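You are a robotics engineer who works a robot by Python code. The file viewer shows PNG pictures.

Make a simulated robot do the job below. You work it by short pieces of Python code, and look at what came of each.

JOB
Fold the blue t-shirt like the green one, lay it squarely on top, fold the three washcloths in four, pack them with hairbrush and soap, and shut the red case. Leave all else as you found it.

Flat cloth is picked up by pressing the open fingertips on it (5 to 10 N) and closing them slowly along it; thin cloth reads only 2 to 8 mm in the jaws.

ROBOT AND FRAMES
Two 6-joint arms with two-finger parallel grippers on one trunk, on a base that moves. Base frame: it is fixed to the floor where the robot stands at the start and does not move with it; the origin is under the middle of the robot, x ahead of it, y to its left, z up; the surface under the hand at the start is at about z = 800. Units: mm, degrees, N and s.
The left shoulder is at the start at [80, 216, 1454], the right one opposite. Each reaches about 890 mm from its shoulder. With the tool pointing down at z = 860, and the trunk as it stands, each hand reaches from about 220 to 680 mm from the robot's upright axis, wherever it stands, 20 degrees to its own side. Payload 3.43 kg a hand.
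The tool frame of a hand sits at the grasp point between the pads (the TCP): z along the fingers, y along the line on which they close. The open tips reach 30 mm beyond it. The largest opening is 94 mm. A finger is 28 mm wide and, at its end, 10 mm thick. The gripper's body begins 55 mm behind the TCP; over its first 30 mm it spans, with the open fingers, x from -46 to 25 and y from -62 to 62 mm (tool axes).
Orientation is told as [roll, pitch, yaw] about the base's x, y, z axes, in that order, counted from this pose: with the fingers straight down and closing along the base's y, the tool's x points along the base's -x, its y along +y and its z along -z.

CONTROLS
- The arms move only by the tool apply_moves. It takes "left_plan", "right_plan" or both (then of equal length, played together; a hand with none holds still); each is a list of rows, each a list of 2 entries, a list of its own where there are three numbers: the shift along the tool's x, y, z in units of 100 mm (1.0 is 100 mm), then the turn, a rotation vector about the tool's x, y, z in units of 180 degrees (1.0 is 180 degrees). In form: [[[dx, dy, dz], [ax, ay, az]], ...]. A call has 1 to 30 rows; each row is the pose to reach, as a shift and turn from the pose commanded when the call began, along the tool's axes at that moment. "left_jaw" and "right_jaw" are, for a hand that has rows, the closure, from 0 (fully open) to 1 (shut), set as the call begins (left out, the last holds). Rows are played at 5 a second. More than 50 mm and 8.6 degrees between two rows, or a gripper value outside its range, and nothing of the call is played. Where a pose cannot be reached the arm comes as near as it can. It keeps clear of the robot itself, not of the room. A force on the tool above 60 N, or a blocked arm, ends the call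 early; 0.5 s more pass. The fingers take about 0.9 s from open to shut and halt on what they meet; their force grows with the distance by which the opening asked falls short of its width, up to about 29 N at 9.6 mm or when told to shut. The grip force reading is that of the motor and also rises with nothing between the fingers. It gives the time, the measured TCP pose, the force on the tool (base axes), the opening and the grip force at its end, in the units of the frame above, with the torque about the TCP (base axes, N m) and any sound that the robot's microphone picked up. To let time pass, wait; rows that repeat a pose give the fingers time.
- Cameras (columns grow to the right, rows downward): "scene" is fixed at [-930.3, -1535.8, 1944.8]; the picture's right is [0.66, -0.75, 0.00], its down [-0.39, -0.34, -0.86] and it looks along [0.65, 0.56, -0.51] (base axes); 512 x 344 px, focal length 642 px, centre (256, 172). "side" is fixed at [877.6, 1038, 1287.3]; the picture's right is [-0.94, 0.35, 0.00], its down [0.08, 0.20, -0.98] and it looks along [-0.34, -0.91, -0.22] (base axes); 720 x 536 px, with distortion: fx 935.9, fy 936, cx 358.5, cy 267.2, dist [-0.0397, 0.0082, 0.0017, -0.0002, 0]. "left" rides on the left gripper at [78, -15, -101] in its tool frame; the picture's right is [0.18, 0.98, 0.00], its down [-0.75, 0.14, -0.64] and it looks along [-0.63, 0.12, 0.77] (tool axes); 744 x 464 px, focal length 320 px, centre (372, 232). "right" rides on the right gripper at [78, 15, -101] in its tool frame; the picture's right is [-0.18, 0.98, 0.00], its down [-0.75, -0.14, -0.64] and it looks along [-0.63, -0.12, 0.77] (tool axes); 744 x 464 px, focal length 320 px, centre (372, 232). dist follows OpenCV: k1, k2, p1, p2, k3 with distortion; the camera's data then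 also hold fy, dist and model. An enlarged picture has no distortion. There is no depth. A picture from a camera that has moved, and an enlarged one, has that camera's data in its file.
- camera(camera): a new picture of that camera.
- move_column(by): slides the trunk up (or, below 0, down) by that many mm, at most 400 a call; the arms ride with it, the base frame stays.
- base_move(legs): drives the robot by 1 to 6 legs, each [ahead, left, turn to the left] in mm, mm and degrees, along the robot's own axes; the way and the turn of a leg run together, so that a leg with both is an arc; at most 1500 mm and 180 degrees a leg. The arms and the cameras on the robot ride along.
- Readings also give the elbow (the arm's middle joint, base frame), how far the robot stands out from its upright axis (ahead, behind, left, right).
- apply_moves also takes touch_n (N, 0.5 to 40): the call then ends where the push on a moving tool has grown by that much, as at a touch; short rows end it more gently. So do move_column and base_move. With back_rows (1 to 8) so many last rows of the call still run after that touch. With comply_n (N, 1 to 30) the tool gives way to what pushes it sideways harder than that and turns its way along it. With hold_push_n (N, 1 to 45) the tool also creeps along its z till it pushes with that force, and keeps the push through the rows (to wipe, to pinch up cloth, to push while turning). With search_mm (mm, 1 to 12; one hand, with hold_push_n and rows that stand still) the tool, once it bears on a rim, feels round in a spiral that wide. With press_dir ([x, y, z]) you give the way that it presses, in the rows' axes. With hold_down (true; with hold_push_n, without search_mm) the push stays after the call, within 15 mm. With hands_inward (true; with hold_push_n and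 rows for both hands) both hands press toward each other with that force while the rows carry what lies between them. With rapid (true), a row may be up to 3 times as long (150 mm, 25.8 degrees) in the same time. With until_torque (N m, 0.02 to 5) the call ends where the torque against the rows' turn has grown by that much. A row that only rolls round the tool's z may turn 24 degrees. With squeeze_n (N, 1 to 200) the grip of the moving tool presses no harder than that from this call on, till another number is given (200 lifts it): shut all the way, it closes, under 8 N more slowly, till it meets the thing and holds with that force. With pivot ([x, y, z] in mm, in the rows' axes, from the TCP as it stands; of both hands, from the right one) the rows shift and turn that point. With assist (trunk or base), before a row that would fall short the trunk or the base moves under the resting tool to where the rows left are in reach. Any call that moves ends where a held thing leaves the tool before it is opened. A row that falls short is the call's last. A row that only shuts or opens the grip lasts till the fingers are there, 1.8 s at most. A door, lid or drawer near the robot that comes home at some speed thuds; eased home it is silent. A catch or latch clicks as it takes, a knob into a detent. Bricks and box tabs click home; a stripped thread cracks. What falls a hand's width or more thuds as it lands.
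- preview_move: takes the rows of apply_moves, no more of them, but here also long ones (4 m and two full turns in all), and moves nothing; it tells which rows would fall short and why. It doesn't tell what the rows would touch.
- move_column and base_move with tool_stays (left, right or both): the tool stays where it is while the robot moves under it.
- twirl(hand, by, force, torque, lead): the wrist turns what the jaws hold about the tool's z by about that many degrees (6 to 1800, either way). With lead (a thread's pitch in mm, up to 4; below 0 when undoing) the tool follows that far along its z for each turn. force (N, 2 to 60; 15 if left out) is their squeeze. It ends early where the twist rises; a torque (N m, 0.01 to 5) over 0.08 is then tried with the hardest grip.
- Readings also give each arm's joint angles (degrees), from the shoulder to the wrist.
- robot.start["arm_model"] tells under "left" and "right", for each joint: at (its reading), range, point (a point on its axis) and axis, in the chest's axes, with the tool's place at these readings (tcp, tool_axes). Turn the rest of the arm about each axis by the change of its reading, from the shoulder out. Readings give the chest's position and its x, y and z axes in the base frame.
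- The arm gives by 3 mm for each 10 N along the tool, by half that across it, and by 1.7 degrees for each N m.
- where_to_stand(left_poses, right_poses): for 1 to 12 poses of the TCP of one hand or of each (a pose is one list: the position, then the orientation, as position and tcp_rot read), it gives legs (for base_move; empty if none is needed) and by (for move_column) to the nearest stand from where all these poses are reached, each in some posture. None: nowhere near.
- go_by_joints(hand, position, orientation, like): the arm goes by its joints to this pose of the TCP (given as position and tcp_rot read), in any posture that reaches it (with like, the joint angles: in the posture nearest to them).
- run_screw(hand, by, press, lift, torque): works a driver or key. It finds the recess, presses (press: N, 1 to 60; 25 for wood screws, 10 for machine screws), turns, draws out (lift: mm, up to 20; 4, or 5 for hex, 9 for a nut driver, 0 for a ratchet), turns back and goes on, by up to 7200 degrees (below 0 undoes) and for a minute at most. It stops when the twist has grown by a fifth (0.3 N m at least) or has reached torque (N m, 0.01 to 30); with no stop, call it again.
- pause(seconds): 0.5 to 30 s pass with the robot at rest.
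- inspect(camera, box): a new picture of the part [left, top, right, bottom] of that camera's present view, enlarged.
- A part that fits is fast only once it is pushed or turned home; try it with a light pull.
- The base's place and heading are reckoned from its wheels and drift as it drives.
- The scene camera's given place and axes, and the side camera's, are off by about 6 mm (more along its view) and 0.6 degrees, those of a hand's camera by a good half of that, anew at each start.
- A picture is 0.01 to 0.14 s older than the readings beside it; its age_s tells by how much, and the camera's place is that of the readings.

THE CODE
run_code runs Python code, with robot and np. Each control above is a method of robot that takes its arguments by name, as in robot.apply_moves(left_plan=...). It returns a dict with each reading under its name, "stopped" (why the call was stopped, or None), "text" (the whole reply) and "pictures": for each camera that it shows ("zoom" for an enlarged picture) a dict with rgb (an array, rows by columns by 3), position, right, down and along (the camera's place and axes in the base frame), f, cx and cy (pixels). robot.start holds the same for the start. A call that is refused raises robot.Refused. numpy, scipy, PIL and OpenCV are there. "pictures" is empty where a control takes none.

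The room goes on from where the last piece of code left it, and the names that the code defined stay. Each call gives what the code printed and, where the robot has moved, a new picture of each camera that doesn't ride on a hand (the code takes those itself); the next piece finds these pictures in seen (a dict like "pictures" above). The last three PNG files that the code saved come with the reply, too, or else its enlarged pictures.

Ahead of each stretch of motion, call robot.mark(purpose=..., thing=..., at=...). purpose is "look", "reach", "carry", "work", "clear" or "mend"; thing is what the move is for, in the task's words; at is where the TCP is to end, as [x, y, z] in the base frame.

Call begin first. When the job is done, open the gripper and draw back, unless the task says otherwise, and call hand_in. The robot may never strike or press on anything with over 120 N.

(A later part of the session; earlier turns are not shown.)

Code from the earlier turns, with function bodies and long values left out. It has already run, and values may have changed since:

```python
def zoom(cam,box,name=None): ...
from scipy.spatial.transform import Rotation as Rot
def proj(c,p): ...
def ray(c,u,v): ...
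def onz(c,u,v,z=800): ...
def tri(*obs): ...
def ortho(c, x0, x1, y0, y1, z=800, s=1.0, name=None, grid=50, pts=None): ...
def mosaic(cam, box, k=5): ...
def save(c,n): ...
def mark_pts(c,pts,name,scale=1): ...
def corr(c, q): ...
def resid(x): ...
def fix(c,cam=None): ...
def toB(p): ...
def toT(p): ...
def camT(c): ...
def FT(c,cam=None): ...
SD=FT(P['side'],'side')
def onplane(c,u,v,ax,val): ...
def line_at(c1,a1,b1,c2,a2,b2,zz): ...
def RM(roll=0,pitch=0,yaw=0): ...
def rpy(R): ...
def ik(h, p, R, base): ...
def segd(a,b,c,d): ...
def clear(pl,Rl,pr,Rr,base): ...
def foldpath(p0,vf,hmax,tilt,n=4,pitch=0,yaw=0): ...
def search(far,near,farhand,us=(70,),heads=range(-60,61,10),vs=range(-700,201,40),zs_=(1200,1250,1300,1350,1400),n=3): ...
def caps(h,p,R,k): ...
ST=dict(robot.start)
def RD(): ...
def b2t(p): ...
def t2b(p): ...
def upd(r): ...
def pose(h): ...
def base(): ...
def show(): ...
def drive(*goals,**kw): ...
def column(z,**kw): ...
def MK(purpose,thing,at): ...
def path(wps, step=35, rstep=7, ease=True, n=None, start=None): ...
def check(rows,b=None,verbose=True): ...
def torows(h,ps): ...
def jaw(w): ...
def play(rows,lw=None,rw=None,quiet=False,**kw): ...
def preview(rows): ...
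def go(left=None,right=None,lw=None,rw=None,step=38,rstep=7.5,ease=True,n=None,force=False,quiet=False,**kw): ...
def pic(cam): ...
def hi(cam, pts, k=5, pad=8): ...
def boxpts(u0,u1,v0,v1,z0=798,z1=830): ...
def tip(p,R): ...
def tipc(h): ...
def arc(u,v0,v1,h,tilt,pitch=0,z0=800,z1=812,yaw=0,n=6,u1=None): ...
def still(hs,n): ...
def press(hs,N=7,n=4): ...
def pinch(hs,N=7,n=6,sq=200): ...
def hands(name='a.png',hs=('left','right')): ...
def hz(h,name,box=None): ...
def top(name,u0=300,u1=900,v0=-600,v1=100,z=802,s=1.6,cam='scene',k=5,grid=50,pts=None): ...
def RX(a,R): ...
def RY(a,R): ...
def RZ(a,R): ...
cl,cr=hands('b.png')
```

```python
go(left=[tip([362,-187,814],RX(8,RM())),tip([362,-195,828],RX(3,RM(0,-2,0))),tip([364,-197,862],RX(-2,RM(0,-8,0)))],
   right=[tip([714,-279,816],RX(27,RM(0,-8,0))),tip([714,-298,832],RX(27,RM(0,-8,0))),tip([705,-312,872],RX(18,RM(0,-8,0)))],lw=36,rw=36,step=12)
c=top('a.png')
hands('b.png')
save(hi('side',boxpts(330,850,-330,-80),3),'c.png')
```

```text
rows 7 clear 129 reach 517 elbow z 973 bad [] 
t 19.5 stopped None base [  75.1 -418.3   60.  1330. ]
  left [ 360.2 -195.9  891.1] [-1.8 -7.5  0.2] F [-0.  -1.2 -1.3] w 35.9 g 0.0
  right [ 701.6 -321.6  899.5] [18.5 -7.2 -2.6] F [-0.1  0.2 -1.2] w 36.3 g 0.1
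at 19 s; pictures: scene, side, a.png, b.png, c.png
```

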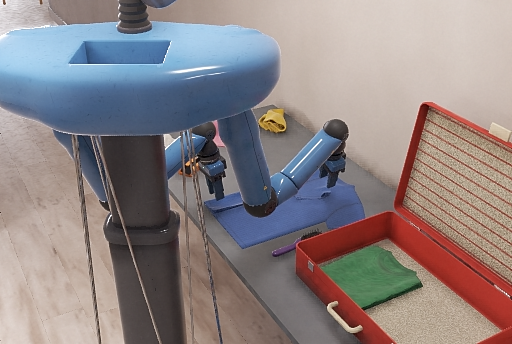

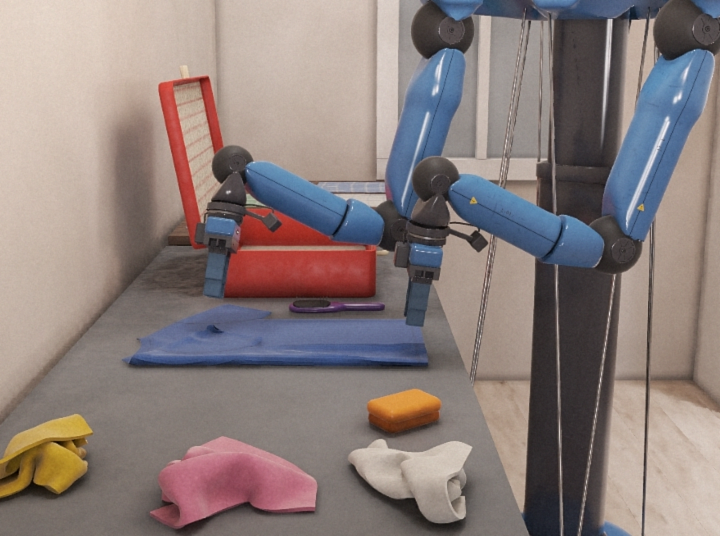

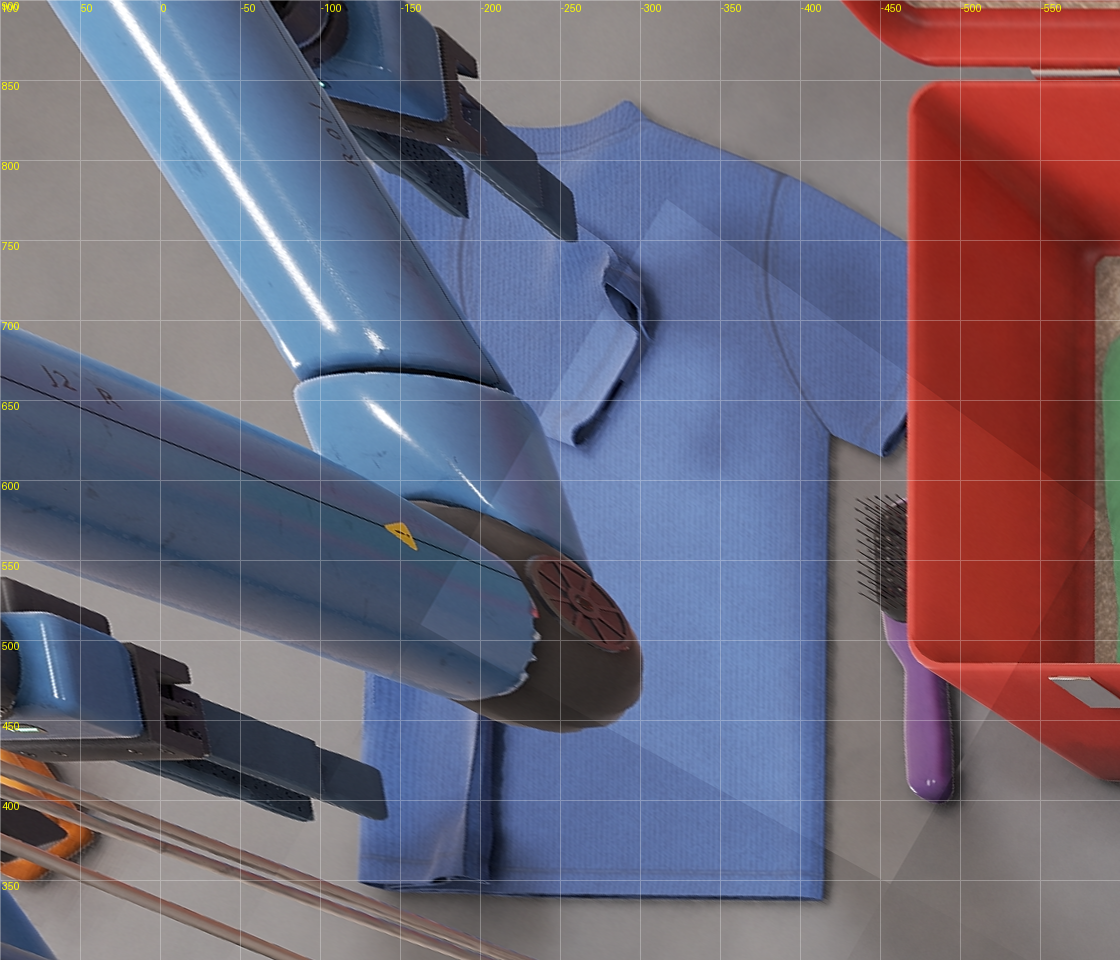

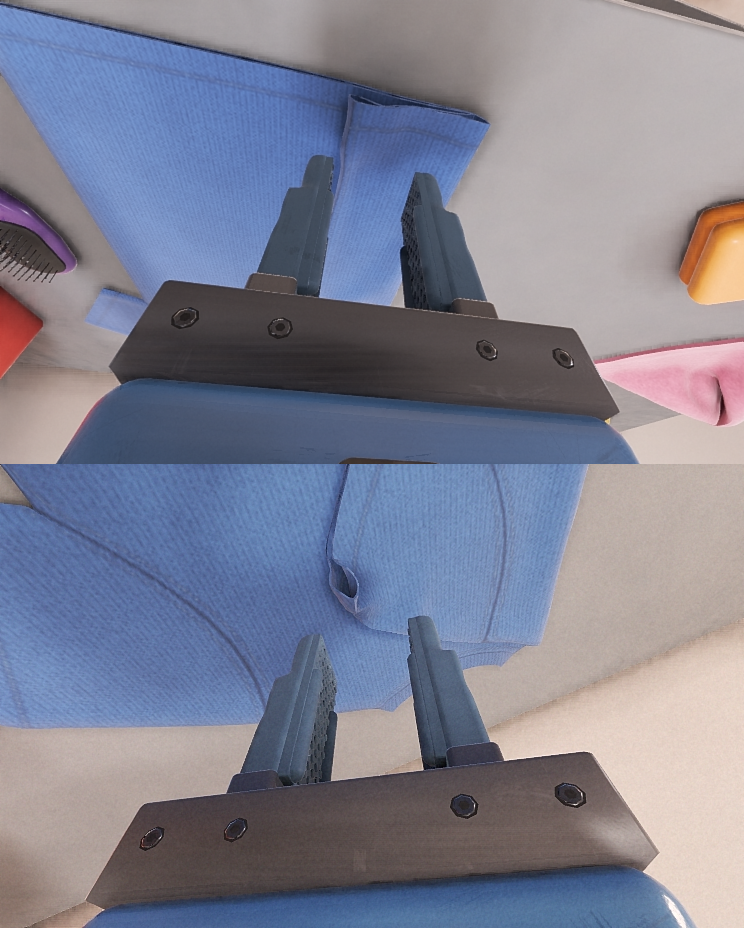

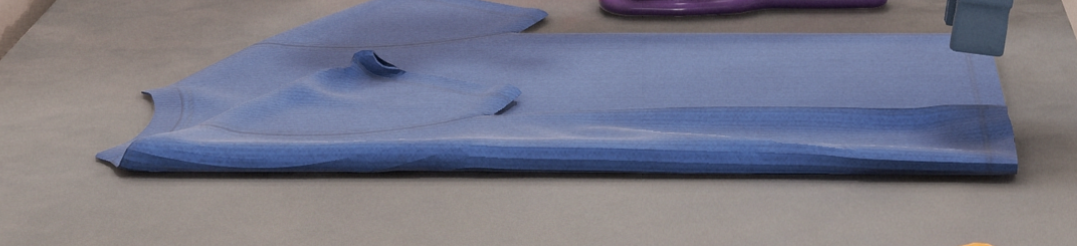

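```python
_ik=ik
def ik(h,p,R,base):
    k=_ik(h,p,R,base)
    if 'q' in k:
        inw=k['q'][0]*(-1 if h=='left' else 1)
        if inw>56 and k['q'][1]<40: k['why']=k['why']+['stay'];k['ok']=False
    return k
for hd,v in ((-60,-60),(-55,-70),(-55,-85),(-50,-90),(-50,-110),(-45,-120)):
    bb=(78,v,hd,1330);pf=-10
    st={'right':tip([360,-402,802],RM()),'left':tip([713,-489,803],RM(0,pf,0))}
    rows=path({'right':arc(360,-402,-296,42,14),'left':arc(713,-489,-208,105,27,pf)},start=st)
    print(hd,v,ik('left',*st['left'],bb)['d'].round(),ik('right',*rows['right'][-1],bb)['q'],end=' ');check(rows,bb)
```

```text
-60 -60 664.0 [  60.   12.   94.  -15. -106.    4.] rows 13 clear 104 reach 651 elbow z 971 bad [(10, 'right', ['stay'], array([  58.,   13.,   97.,  -13., -109.,    6.])), (11, 'right', ['stay'], array([  59.,   13.,   95.,  -14., -107.,    5.]))] [(12, 'right', ['stay'], array([  60.,   12.,   94.,  -15., -106.,    4.]))]
-55 -70 673.0 [  58.   10.   98.  -15. -108.    2.] rows 13 clear 106 reach 660 elbow z 972 bad [(6, 'right', ['q6'], array([  48.,   12.,  102.,   -8., -113.,   11.])), (7, 'right', ['q6'], array([  50.,   12.,  102.,   -9., -113.,    9.]))] [(12, 'right', ['stay'], array([  58.,   10.,   98.,  -15., -108.,    2.]))]
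-55 -85 663.0 [  60.   10.   97.  -15. -108.   -0.] rows 13 clear 101 reach 649 elbow z 971 bad [(5, 'right', ['q6'], array([  47.,   12.,  102.,   -7., -113.,   10.])), (6, 'right', ['q6'], array([  50.,   12.,  103.,   -8., -114.,    9.]))] [(12, 'right', ['stay'], array([  60.,   10.,   97.,  -15., -108.,   -0.]))]
-50 -90 676.0 [  57.    8.  100.  -15. -109.   -3.] rows 13 clear 104 reach 662 elbow z 973 bad [(4, 'right', ['q6'], array([  42.,    9.,  105.,   -6., -114.,   10.])), (5, 'right', ['q6'], array([  44.,    9.,  106.,   -7., -115.,    9.]))] [(12, 'right', ['stay'], array([  57.,    8.,  100.,  -15., -109.,   -3.]))]
-50 -110 662.0 [  60.    8.  100.  -15. -110.   -5.] rows 13 clear 97 reach 649 elbow z 972 bad [(3, 'right', ['q6'], array([  43.,    9.,  105.,   -5., -113.,    9.])), (4, 'right', ['q6'], array([  45.,    9.,  106.,   -6., -114.,    8.]))] [(12, 'right', ['stay'], array([  60.,    8.,  100.,  -15., -110.,   -5.]))]
-45 -120 672.0 [  58.    6.  102.  -15. -111.   -8.] rows 13 clear 98 reach 659 elbow z 973 bad [(3, 'right', ['q6'], array([  40.,    6.,  109.,   -5., -114.,    7.])), (4, 'right', ['q6'], array([  43.,    6.,  109.,   -6., -115.,    5.]))] [(12, 'right', ['stay'], array([  58.,    6.,  102.,  -15., -111.,   -8.]))]
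at 19 s; pictures: none, as the robot has not moved
```

```python
def rob(x,y,z,R,b=None):
    b=b or base();Rb=Rot.from_euler('z',b[2],degrees=True).as_matrix()
    return (Rb@[x,y,0]+[b[0],b[1],z],Rb@R)
MK('reach','blue t-shirt',[713,-489,870])
go(left=[rob(470,130,900,RM(0,-10,10))],right=[rob(450,-150,900,RM(0,-10,10))],lw=40,rw=40,step=45,rstep=8)
drive((78,-50,-60))
cl,cr=hands('b.png')
tp=tipc('left')+tipc('right')
hs=hi('scene',tp,5,14);mark_pts(hs,tp,'c.png')
ortho(cl,250,800,-650,-100,801,1.5,'a.png',50,[(339,-414,0),(629,-418,0)])
```

```text
rows 10 clear 143 reach 465 elbow z 966 bad [] 
t 22.0 stopped None base [  75.1 -418.3   60.  1330. ]
  left [196.6  53.3 899.9] [ -0.3 -10.3  70.3] F [ 1.   0.7 -1.4] w 39.9 g 0.0
  right [ 428.4 -104.3  898.7] [ -0.2 -10.2  70. ] F [ 0.   0.  -0.3] w 40.4 g 0.0
t 27.2 stopped None base [  74.2  -46.2  -59.4 1330. ]
  left [ 427.  -384.7  899.2] [ -0.2 -10.3 -48.8] F [-0.3 -0.5  0.2] w 39.9 g 0.0
  right [ 176.7 -511.   898.8] [ -0.3 -10.1 -49. ] F [ 1.   1.1 -1.4] w 40.4 g 0.1
  ! cut short: leg 1
at 27 s; pictures: scene, side, b.png, c.png, a.png
```

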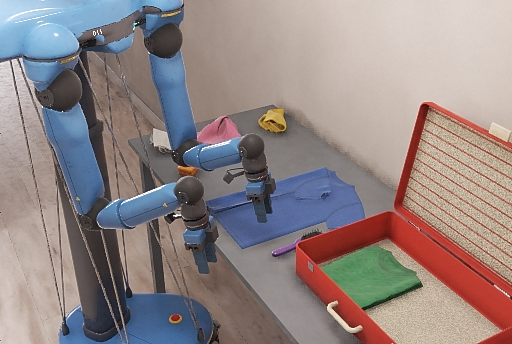

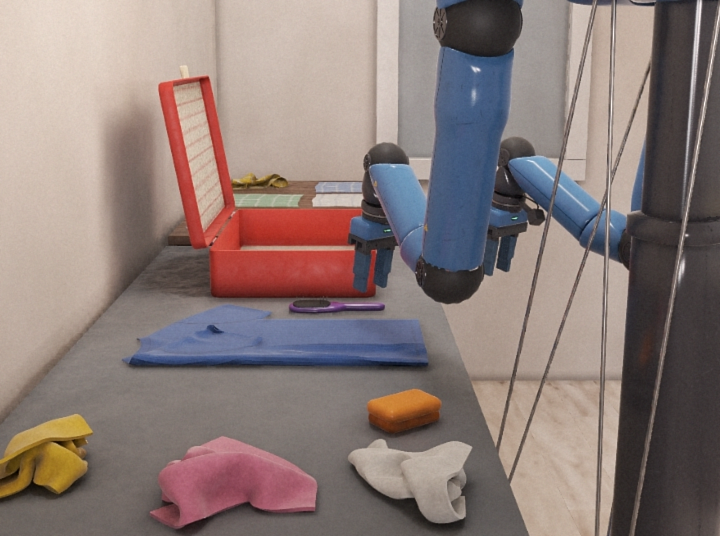

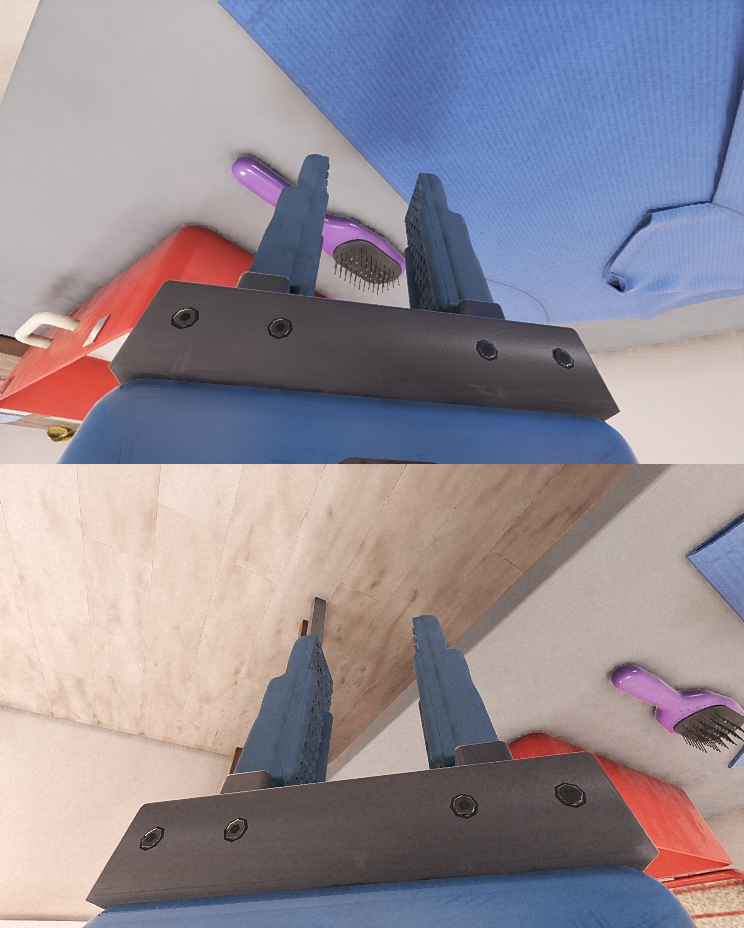

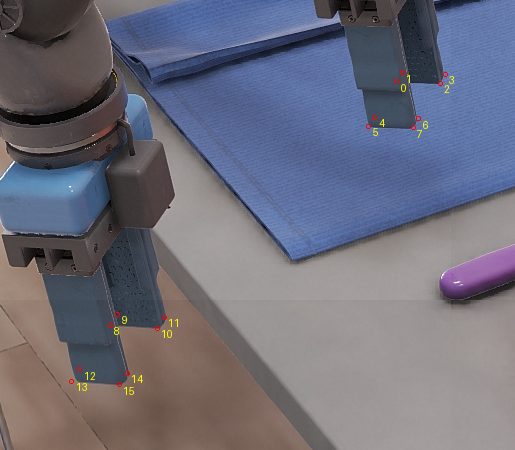

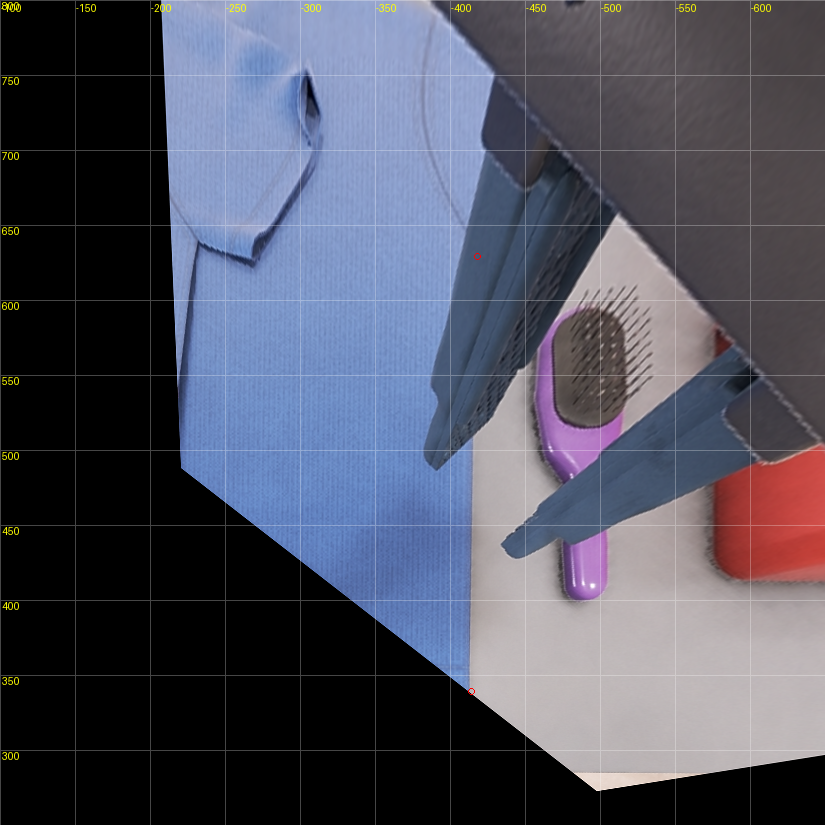

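```python
print([l for l in ST['text'].split('\n') if 'leg' in l or 'bump' in l])
go(left=[tip([600,-450,866],RM(0,-11,-20)),tip([712,-489,828],RM(0,-11,0))],right=[tip([300,-440,862],RM(0,-8,-20)),tip([360,-402,826],RM())],step=42,rstep=8)
cl,cr=hands('a.png')
ortho(cr,300,440,-480,-320,801,4,'b.png',20,tipc('right'))
ortho(cl,640,780,-580,-420,801,4,'c.png',20,tipc('left'))
```

```text
['cut short: leg 1']
rows 9 clear 107 reach 665 elbow z 970 bad [] 
t 29.5 stopped None base [  74.   -46.2  -59.4 1330.1]
  left [ 705.8 -488.   858.1] [ -0.3 -10.9   0.2] F [ 0.1 -1.8 -1.5] w 39.9 g 0.0
  right [ 358.7 -401.5  856.5] [ 0.1 -0.1  0.2] F [ 0.3 -1.1 -0.4] w 40.4 g 0.1
at 30 s; pictures: scene, side, a.png, b.png, c.png
```

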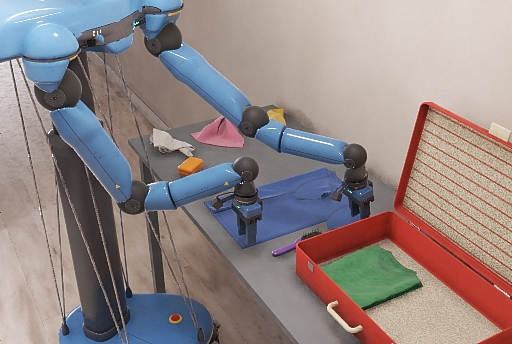

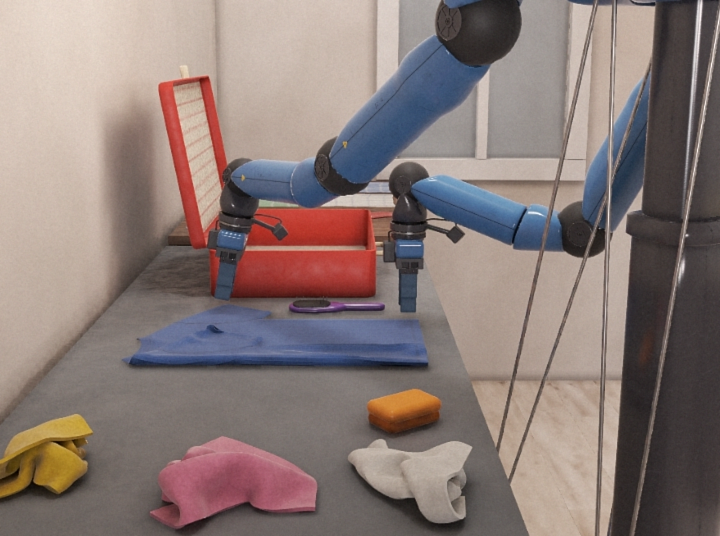

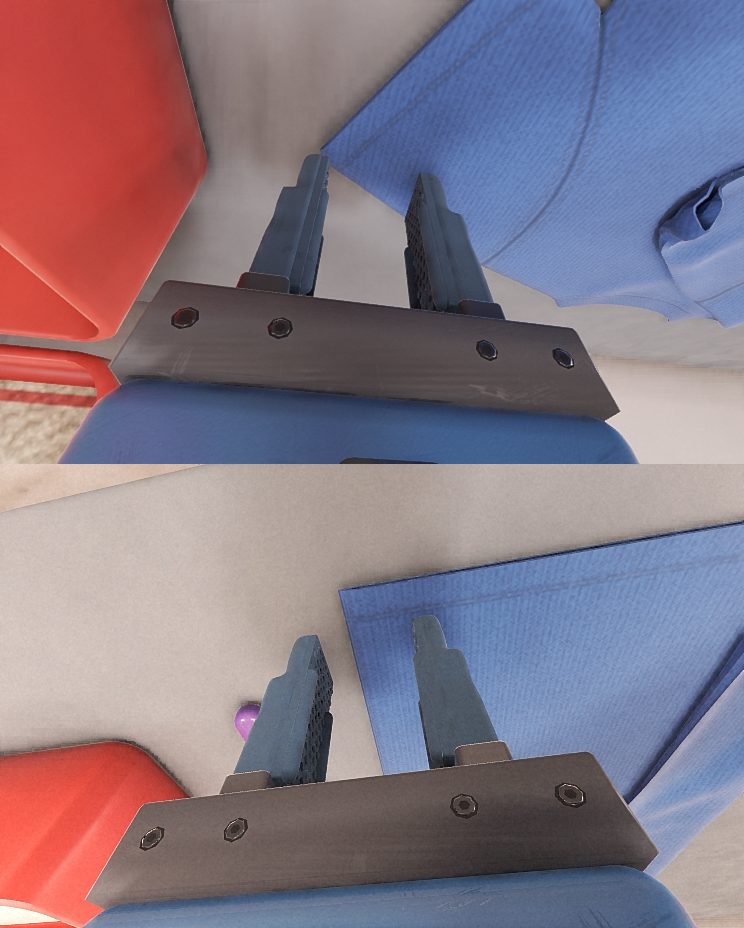

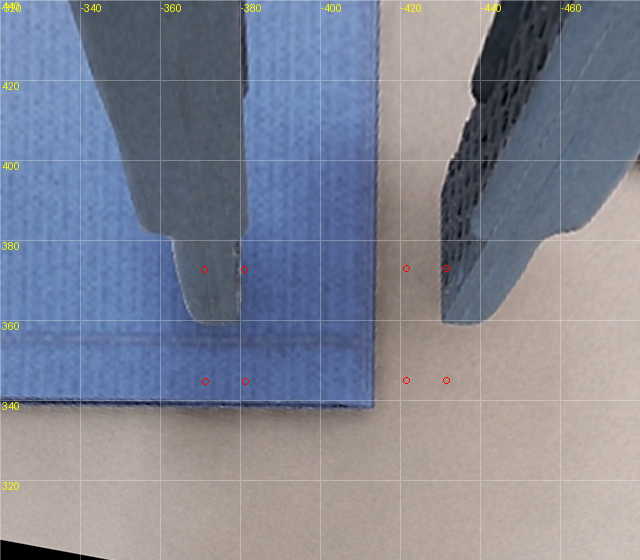

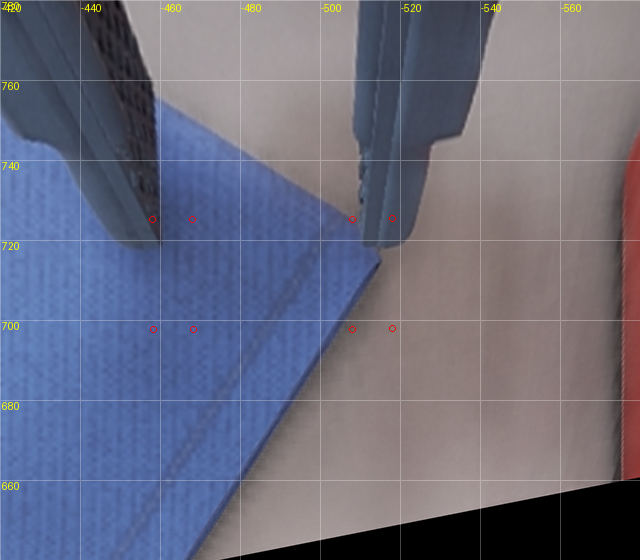

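```python
go(left=[tip([713,-494,804],RM(0,-11,0))],right=[tip([360,-403,802.5],RM())],step=12,quiet=True)
press(['left','right'],n=3)
MK('work','blue t-shirt',pose('left')[0])
pinch(['left','right'],sq=25,n=3)
save(np.vstack([hz('left',None),hz('right',None)]),'b.png')
c=top('a.png')
cl,cr=hands('c.png')
for v in (-150,-100,-50): print(onplane(SD,497,447,1,v),onplane(SD,511,480,1,v))
```

```text
t 31.8 stopped None base [  74.   -46.2  -59.4 1330.2]
  left [ 707.4 -494.6  833.6] [  0.4 -11.1  -0. ] F [0.7 0.5 8.1] w 40.0 g 0.4
  right [ 360.5 -403.4  831.9] [ 0.2 -0.3  0.1] F [ 0.2 -0.8  6. ] w 40.0 g 0.0
t 34.0 stopped None base [  74.1  -46.2  -59.4 1330.1]
  left [ 708.1 -494.1  833.8] [  0.4 -11.2  -0.3] F [1.7 0.7 7.4] w 3.4 g 28.9
  right [ 360.6 -402.4  831.9] [-0.1 -0.4 -0.3] F [-0.2  1.1  7.7] w 4.0 g 29.0
[ 226.7 -150.   660.3] [ 201.2 -150.   601.6]
[ 235.5 -100.   682.3] [ 210.9 -100.   625.7]
[244.3 -50.  704.3] [220.5 -50.  649.7]
at 34 s; pictures: scene, side, b.png, a.png, c.png
```

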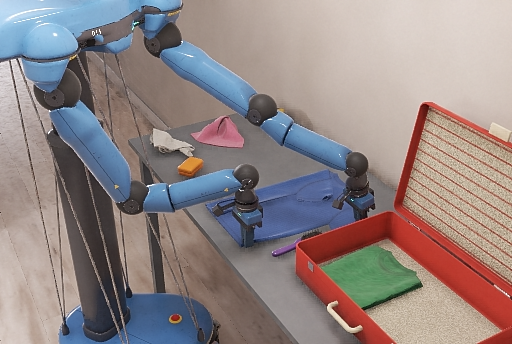

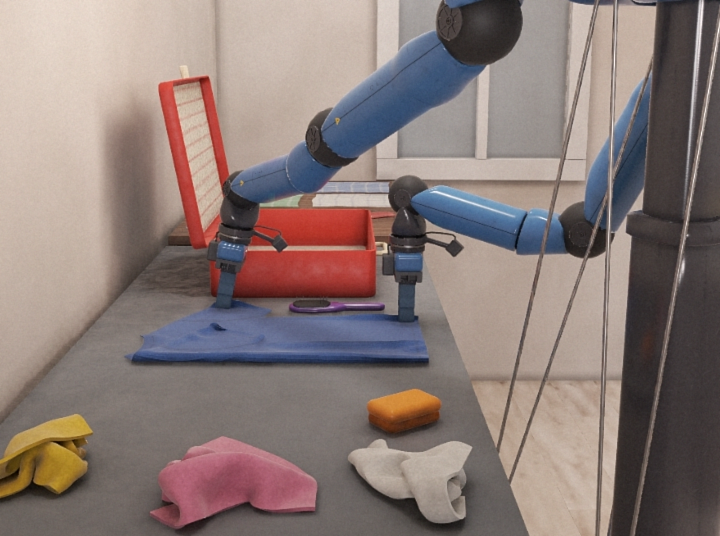

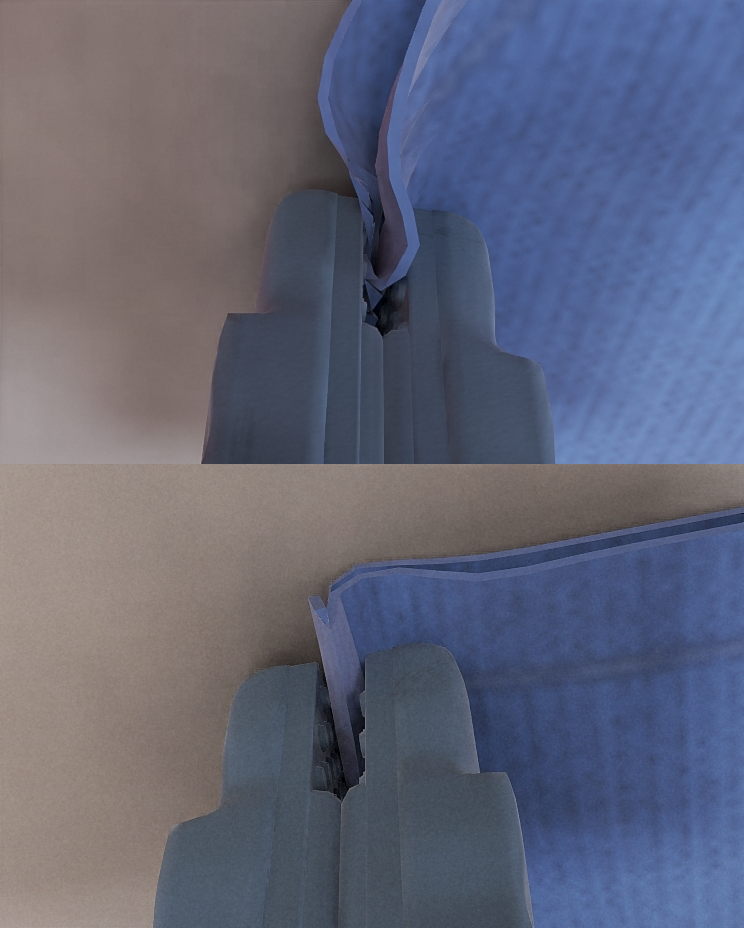

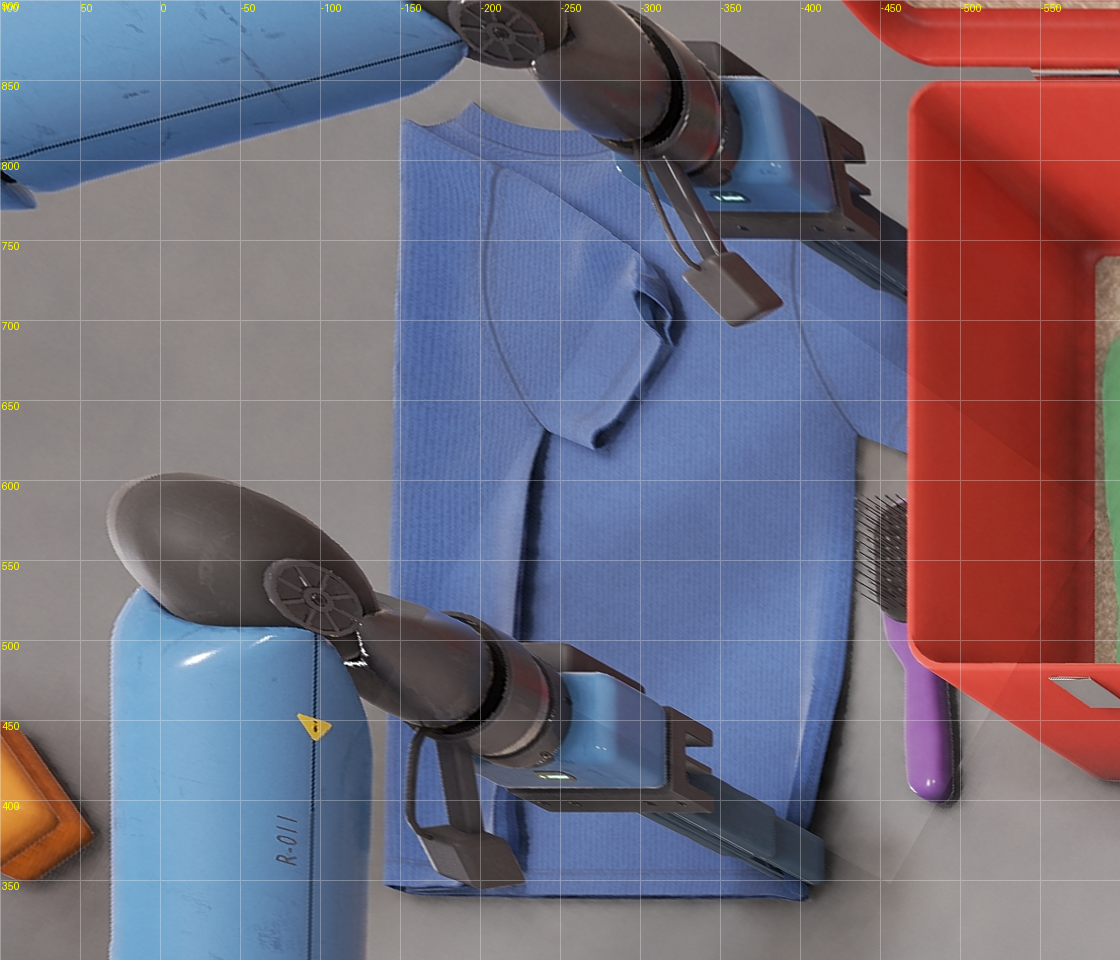

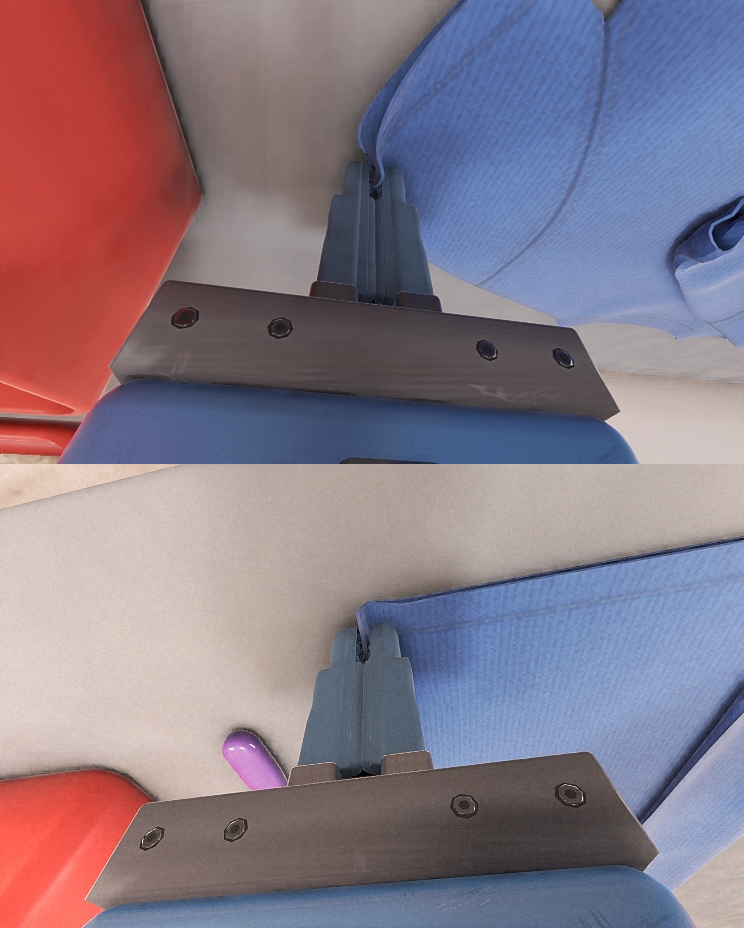

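```python
MK('work','blue t-shirt',[708,-196,848])
rows=path({'right':arc(360,-402,-290,42,8,z0=803,z1=813),'left':arc(713,-494,-208,105,32,-11,z0=804,z1=821,u1=711)},step=30)
check(rows);preview(rows)
```

```text
rows 15 clear 108 reach 668 elbow z 971 bad [] 
every row is in reach
at 34 s; pictures: scene, side
```

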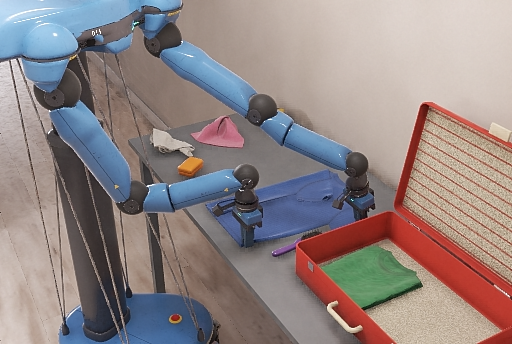

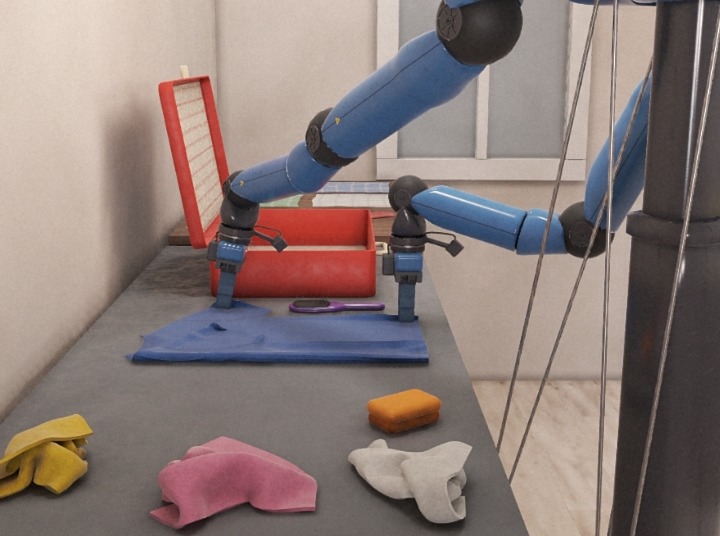

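```python
play(rows)
c=top('a.png',v0=-480,v1=-50,s=1.8)
cl,cr=hands('b.png')
```

```text
t 37.5 stopped None base [  74.   -46.2  -59.4 1330.1]
  left [ 704.7 -192.2  840.4] [-32.4  -9.2   5.8] F [ 0.  -0.3 -1. ] w 3.3 g 29.5
  right [ 359.8 -286.2  839.7] [-8.   0.4  0.1] F [0.3 0.1 1.8] w 3.9 g 29.0
at 40 s; pictures: scene, side, a.png, b.png
```

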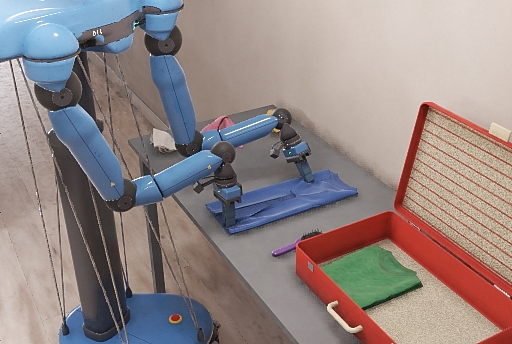

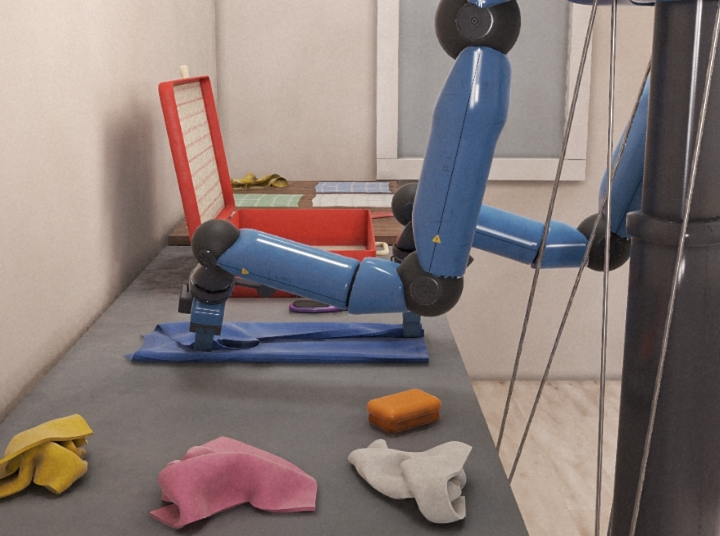

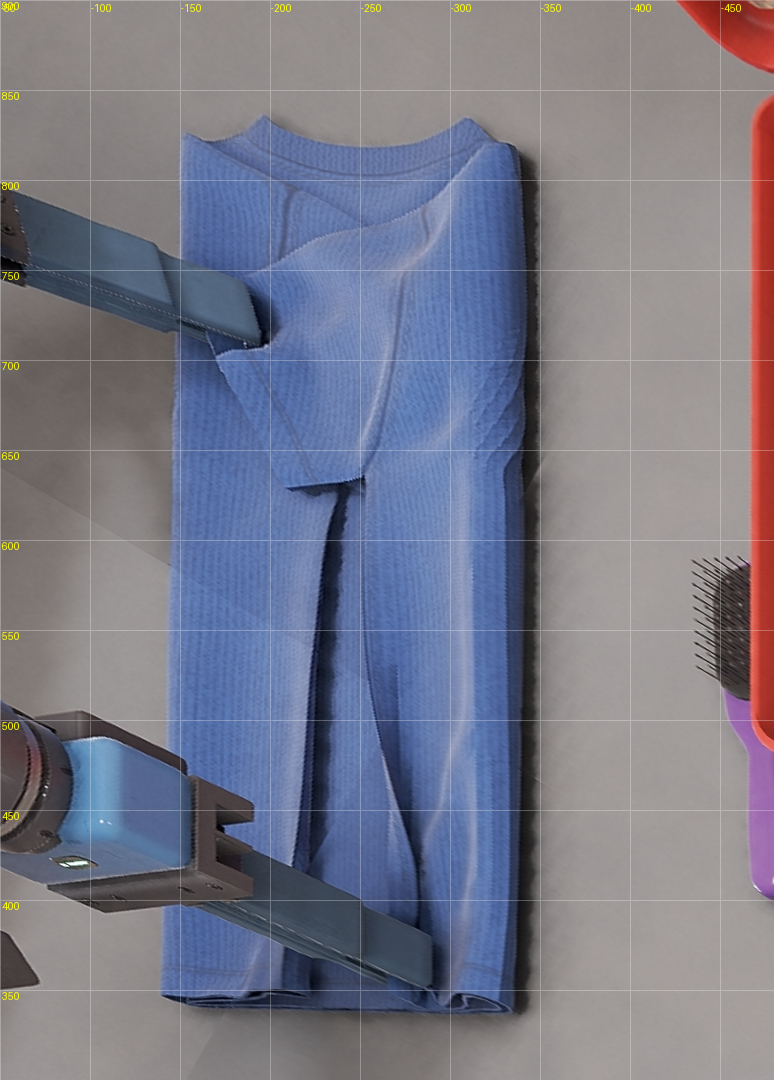

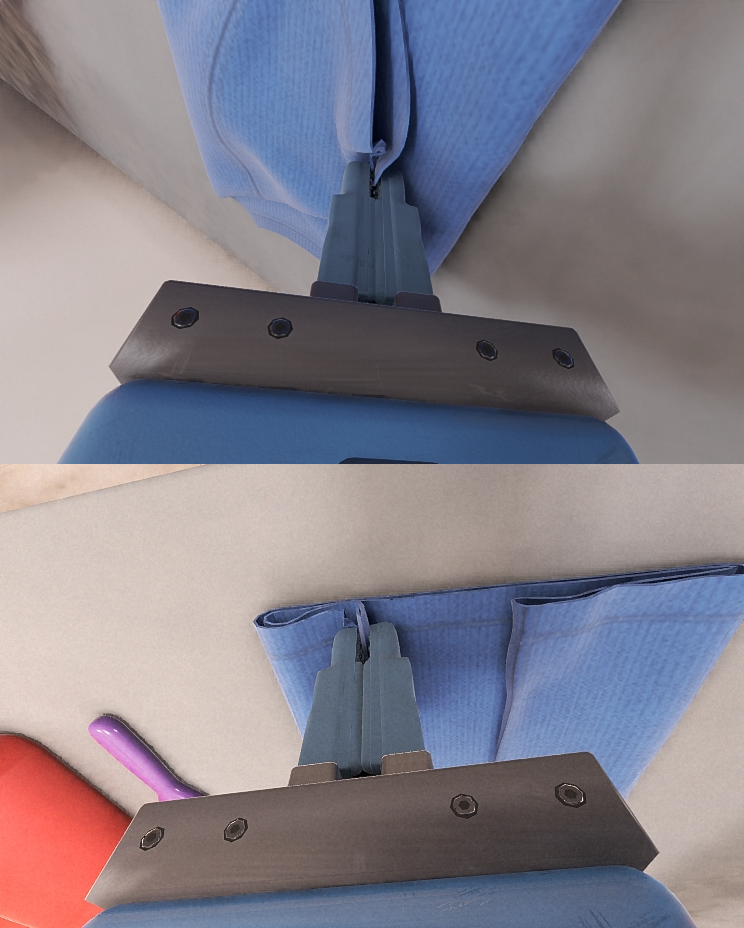

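```python
MK('clear','blue t-shirt',[700,-170,905])
go(right=[tip([360,-290,812],RX(-8,RM())),tip([360,-281,828],RX(-3,RM(0,-2,0))),tip([362,-279,862],RX(2,RM(0,-8,0)))],
   left=[tip([711,-207,818],RX(-32,RM(0,-11,0))),tip([711,-188,835],RX(-32,RM(0,-11,0))),tip([705,-172,875],RX(-20,RM(0,-11,0)))],lw=36,rw=36,step=12)
c=top('a.png',v0=-480,v1=-50,s=1.8)
cl,cr=hands('b.png')
```

```text
rows 8 clear 142 reach 517 elbow z 970 bad [] 
t 41.5 stopped None base [  74.   -46.2  -59.4 1330. ]
  left [ 699.2 -161.6  902.6] [-20.6 -10.5   4. ] F [ 1.1 -0.1 -0.9] w 36.3 g 0.0
  right [ 357.8 -280.7  891.4] [ 2.1 -7.9 -0.2] F [-0.1 -0.5 -1.4] w 35.9 g 0.1
at 41 s; pictures: scene, side, a.png, b.png
```

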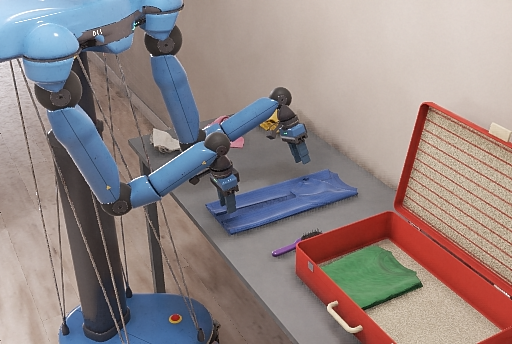

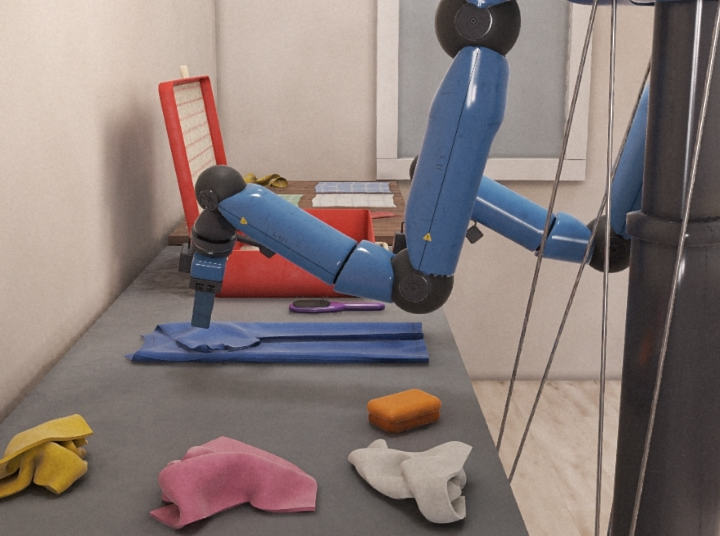

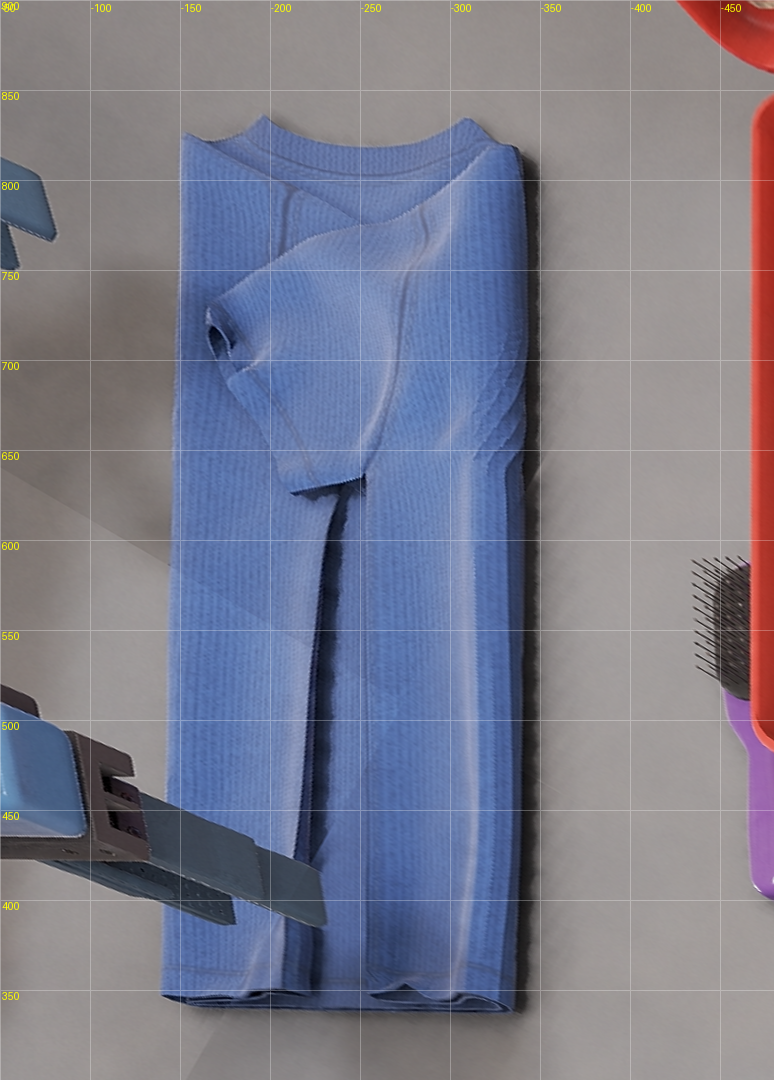

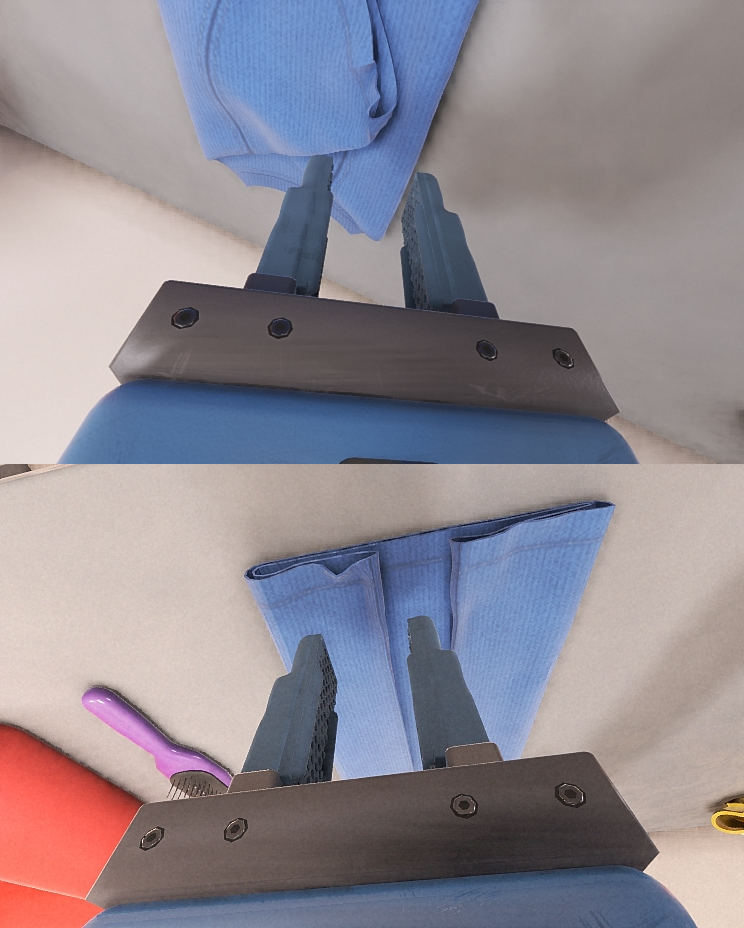

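```python
b0_=np.array(base());b1_=np.array([110,-247,0,1330])
for s in np.linspace(0,1,5):
    bb=b0_+(b1_-b0_)*s
    c_,kl,kr=clear(*pose('left'),*pose('right'),bb);print(round(c_),kl.get('q'),kr.get('q'))
RL,RR=RM(0,0,-90),RM(0,0,90)
def tst(u,z,pt,bb,dv=81,vc=-248):
    l=tip([u,vc+dv,z],RY(pt,RL));r=tip([u,vc-dv,z],RY(pt,RR));c_,kl,kr=clear(*l,*r,bb)
    print((u,z,pt),bb,round(c_),kl['why'],kl.get('q'),round(kl['d']),kl['E'].round() if 'E' in kl else '')
for zc in (1270,1300):
    bb=(110,-247,0,zc)
    for a in ((808,802,0),(780,900,-10),(700,980,-25),(620,1000,-30),(520,980,-30),(385,830,-10)): tst(*a,bb)
for ub in (-20,-70):
  for zc in (1300,1400):
    bb=(ub,-247,0,zc)
    for a in ((520,980,-30),(430,920,-30),(385,830,-30)): tst(*a,bb)
```

```text
143 [  46.    6.  113.  -17. -102.   22.] [  50.   11.  106.    3. -110.    8.]
146 [  30.    7.  111.  -17. -101.   22.] [  48.    2.  118.    2. -112.   -4.]
143 [  16.   10.  106.  -17. -100.   21.] [  47.   -7.  127.   -0. -112.  -17.]
132 [  4.  15. 100. -17. -99.  18.] [  48.  -13.  133.   -3. -112.  -32.]
115 [ -7.  21.  91. -18. -97.  14.] [  51.  -17.  136.   -5. -112.  -49.]
(808, 802, 0) (110, -247, 0, 1270) 72 [] [-12.  55.  32.   0. -87. -78.] 675 [ 501. -100. 1093.]
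(780, 900, -10) (110, -247, 0, 1270) 72 [] [ -14.   41.   76.    2. -107.  -77.] 583 [ 448.  -95. 1021.]
(700, 980, -25) (110, -247, 0, 1270) -999 ['q6'] [ -18.   28.  113.    9. -117.  -77.] 440 [384. -96. 969.]
(620, 1000, -30) (110, -247, 0, 1270) -999 ['q6'] [ -23.   20.  132.   14. -123.  -77.] 347 [334. -94. 942.]
(520, 980, -30) (110, -247, 0, 1270) -999 ['q4', 'q6'] [ -33.    7.  147.   19. -126.  -73.] 267 [257. -74. 915.]
(385, 830, -10) (110, -247, 0, 1270) -999 ['q6'] [ -41.  -18.  142.    7. -116.  -52.] 293 [131.  20. 914.]
(808, 802, 0) (110, -247, 0, 1300) -999 far 2 None 685 
(780, 900, -10) (110, -247, 0, 1300) 72 [] [ -14.   39.   73.    2. -103.  -77.] 591 [ 441.  -93. 1044.]
(700, 980, -25) (110, -247, 0, 1300) 72 [] [ -18.   25.  111.    8. -112.  -77.] 446 [368. -90. 988.]
(620, 1000, -30) (110, -247, 0, 1300) -999 ['q6'] [ -23.   16.  130.   13. -117.  -75.] 354 [312. -84. 961.]
(520, 980, -30) (110, -247, 0, 1300) -999 ['q4', 'q6'] [ -33.    2.  145.   18. -119.  -70.] 278 [229. -56. 939.]
(385, 830, -10) (110, -247, 0, 1300) 72 [] [ -41.  -21.  138.    7. -110.  -52.] 315 [120.  30. 948.]
(520, 980, -30) (-20, -247, 0, 1300) 72 [] [ -22.   16.  124.   11. -112.  -75.] 387 [188. -82. 963.]
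(430, 920, -30) (-20, -247, 0, 1300) 72 [] [ -28.   -2.  134.   14. -105.  -69.] 337 [ 84. -44. 937.]
(385, 830, -30) (-20, -247, 0, 1300) 72 [] [-33. -15. 129.  16. -88. -60.] 364 [ 11.   0. 940.]
(520, 980, -30) (-20, -247, 0, 1400) 72 [] [-22.   7. 115.  11. -94. -72.] 428 [ 135.  -61. 1045.]
(430, 920, -30) (-20, -247, 0, 1400) 72 [] [-28.  -9. 122.  14. -86. -64.] 398 [  41.  -22. 1036.]
(385, 830, -30) (-20, -247, 0, 1400) 72 [] [-33. -17. 112.  17. -70. -55.] 443 [  -0.    8. 1043.]
(520, 980, -30) (-70, -247, 0, 1300) 72 [] [ -19.   22.  115.   10. -108.  -76.] 432 [171. -87. 978.]
(430, 920, -30) (-70, -247, 0, 1300) 72 [] [ -24.    5.  126.   12. -103.  -72.] 376 [ 72. -59. 942.]
(385, 830, -30) (-70, -247, 0, 1300) 72 [] [-28.  -8. 122.  13. -87. -65.] 395 [ -2. -25. 936.]
(520, 980, -30) (-70, -247, 0, 1400) 72 [] [-19.  14. 106.   9. -91. -74.] 469 [ 125.  -71. 1057.]
(430, 920, -30) (-70, -247, 0, 1400) 72 [] [-24.  -2. 114.  12. -85. -68.] 432 [  32.  -41. 1037.]
(385, 830, -30) (-70, -247, 0, 1400) 72 [] [-28. -10. 106.  14. -70. -60.] 468 [ -15.  -18. 1037.]
at 41 s; pictures: none, as the robot has not moved
```

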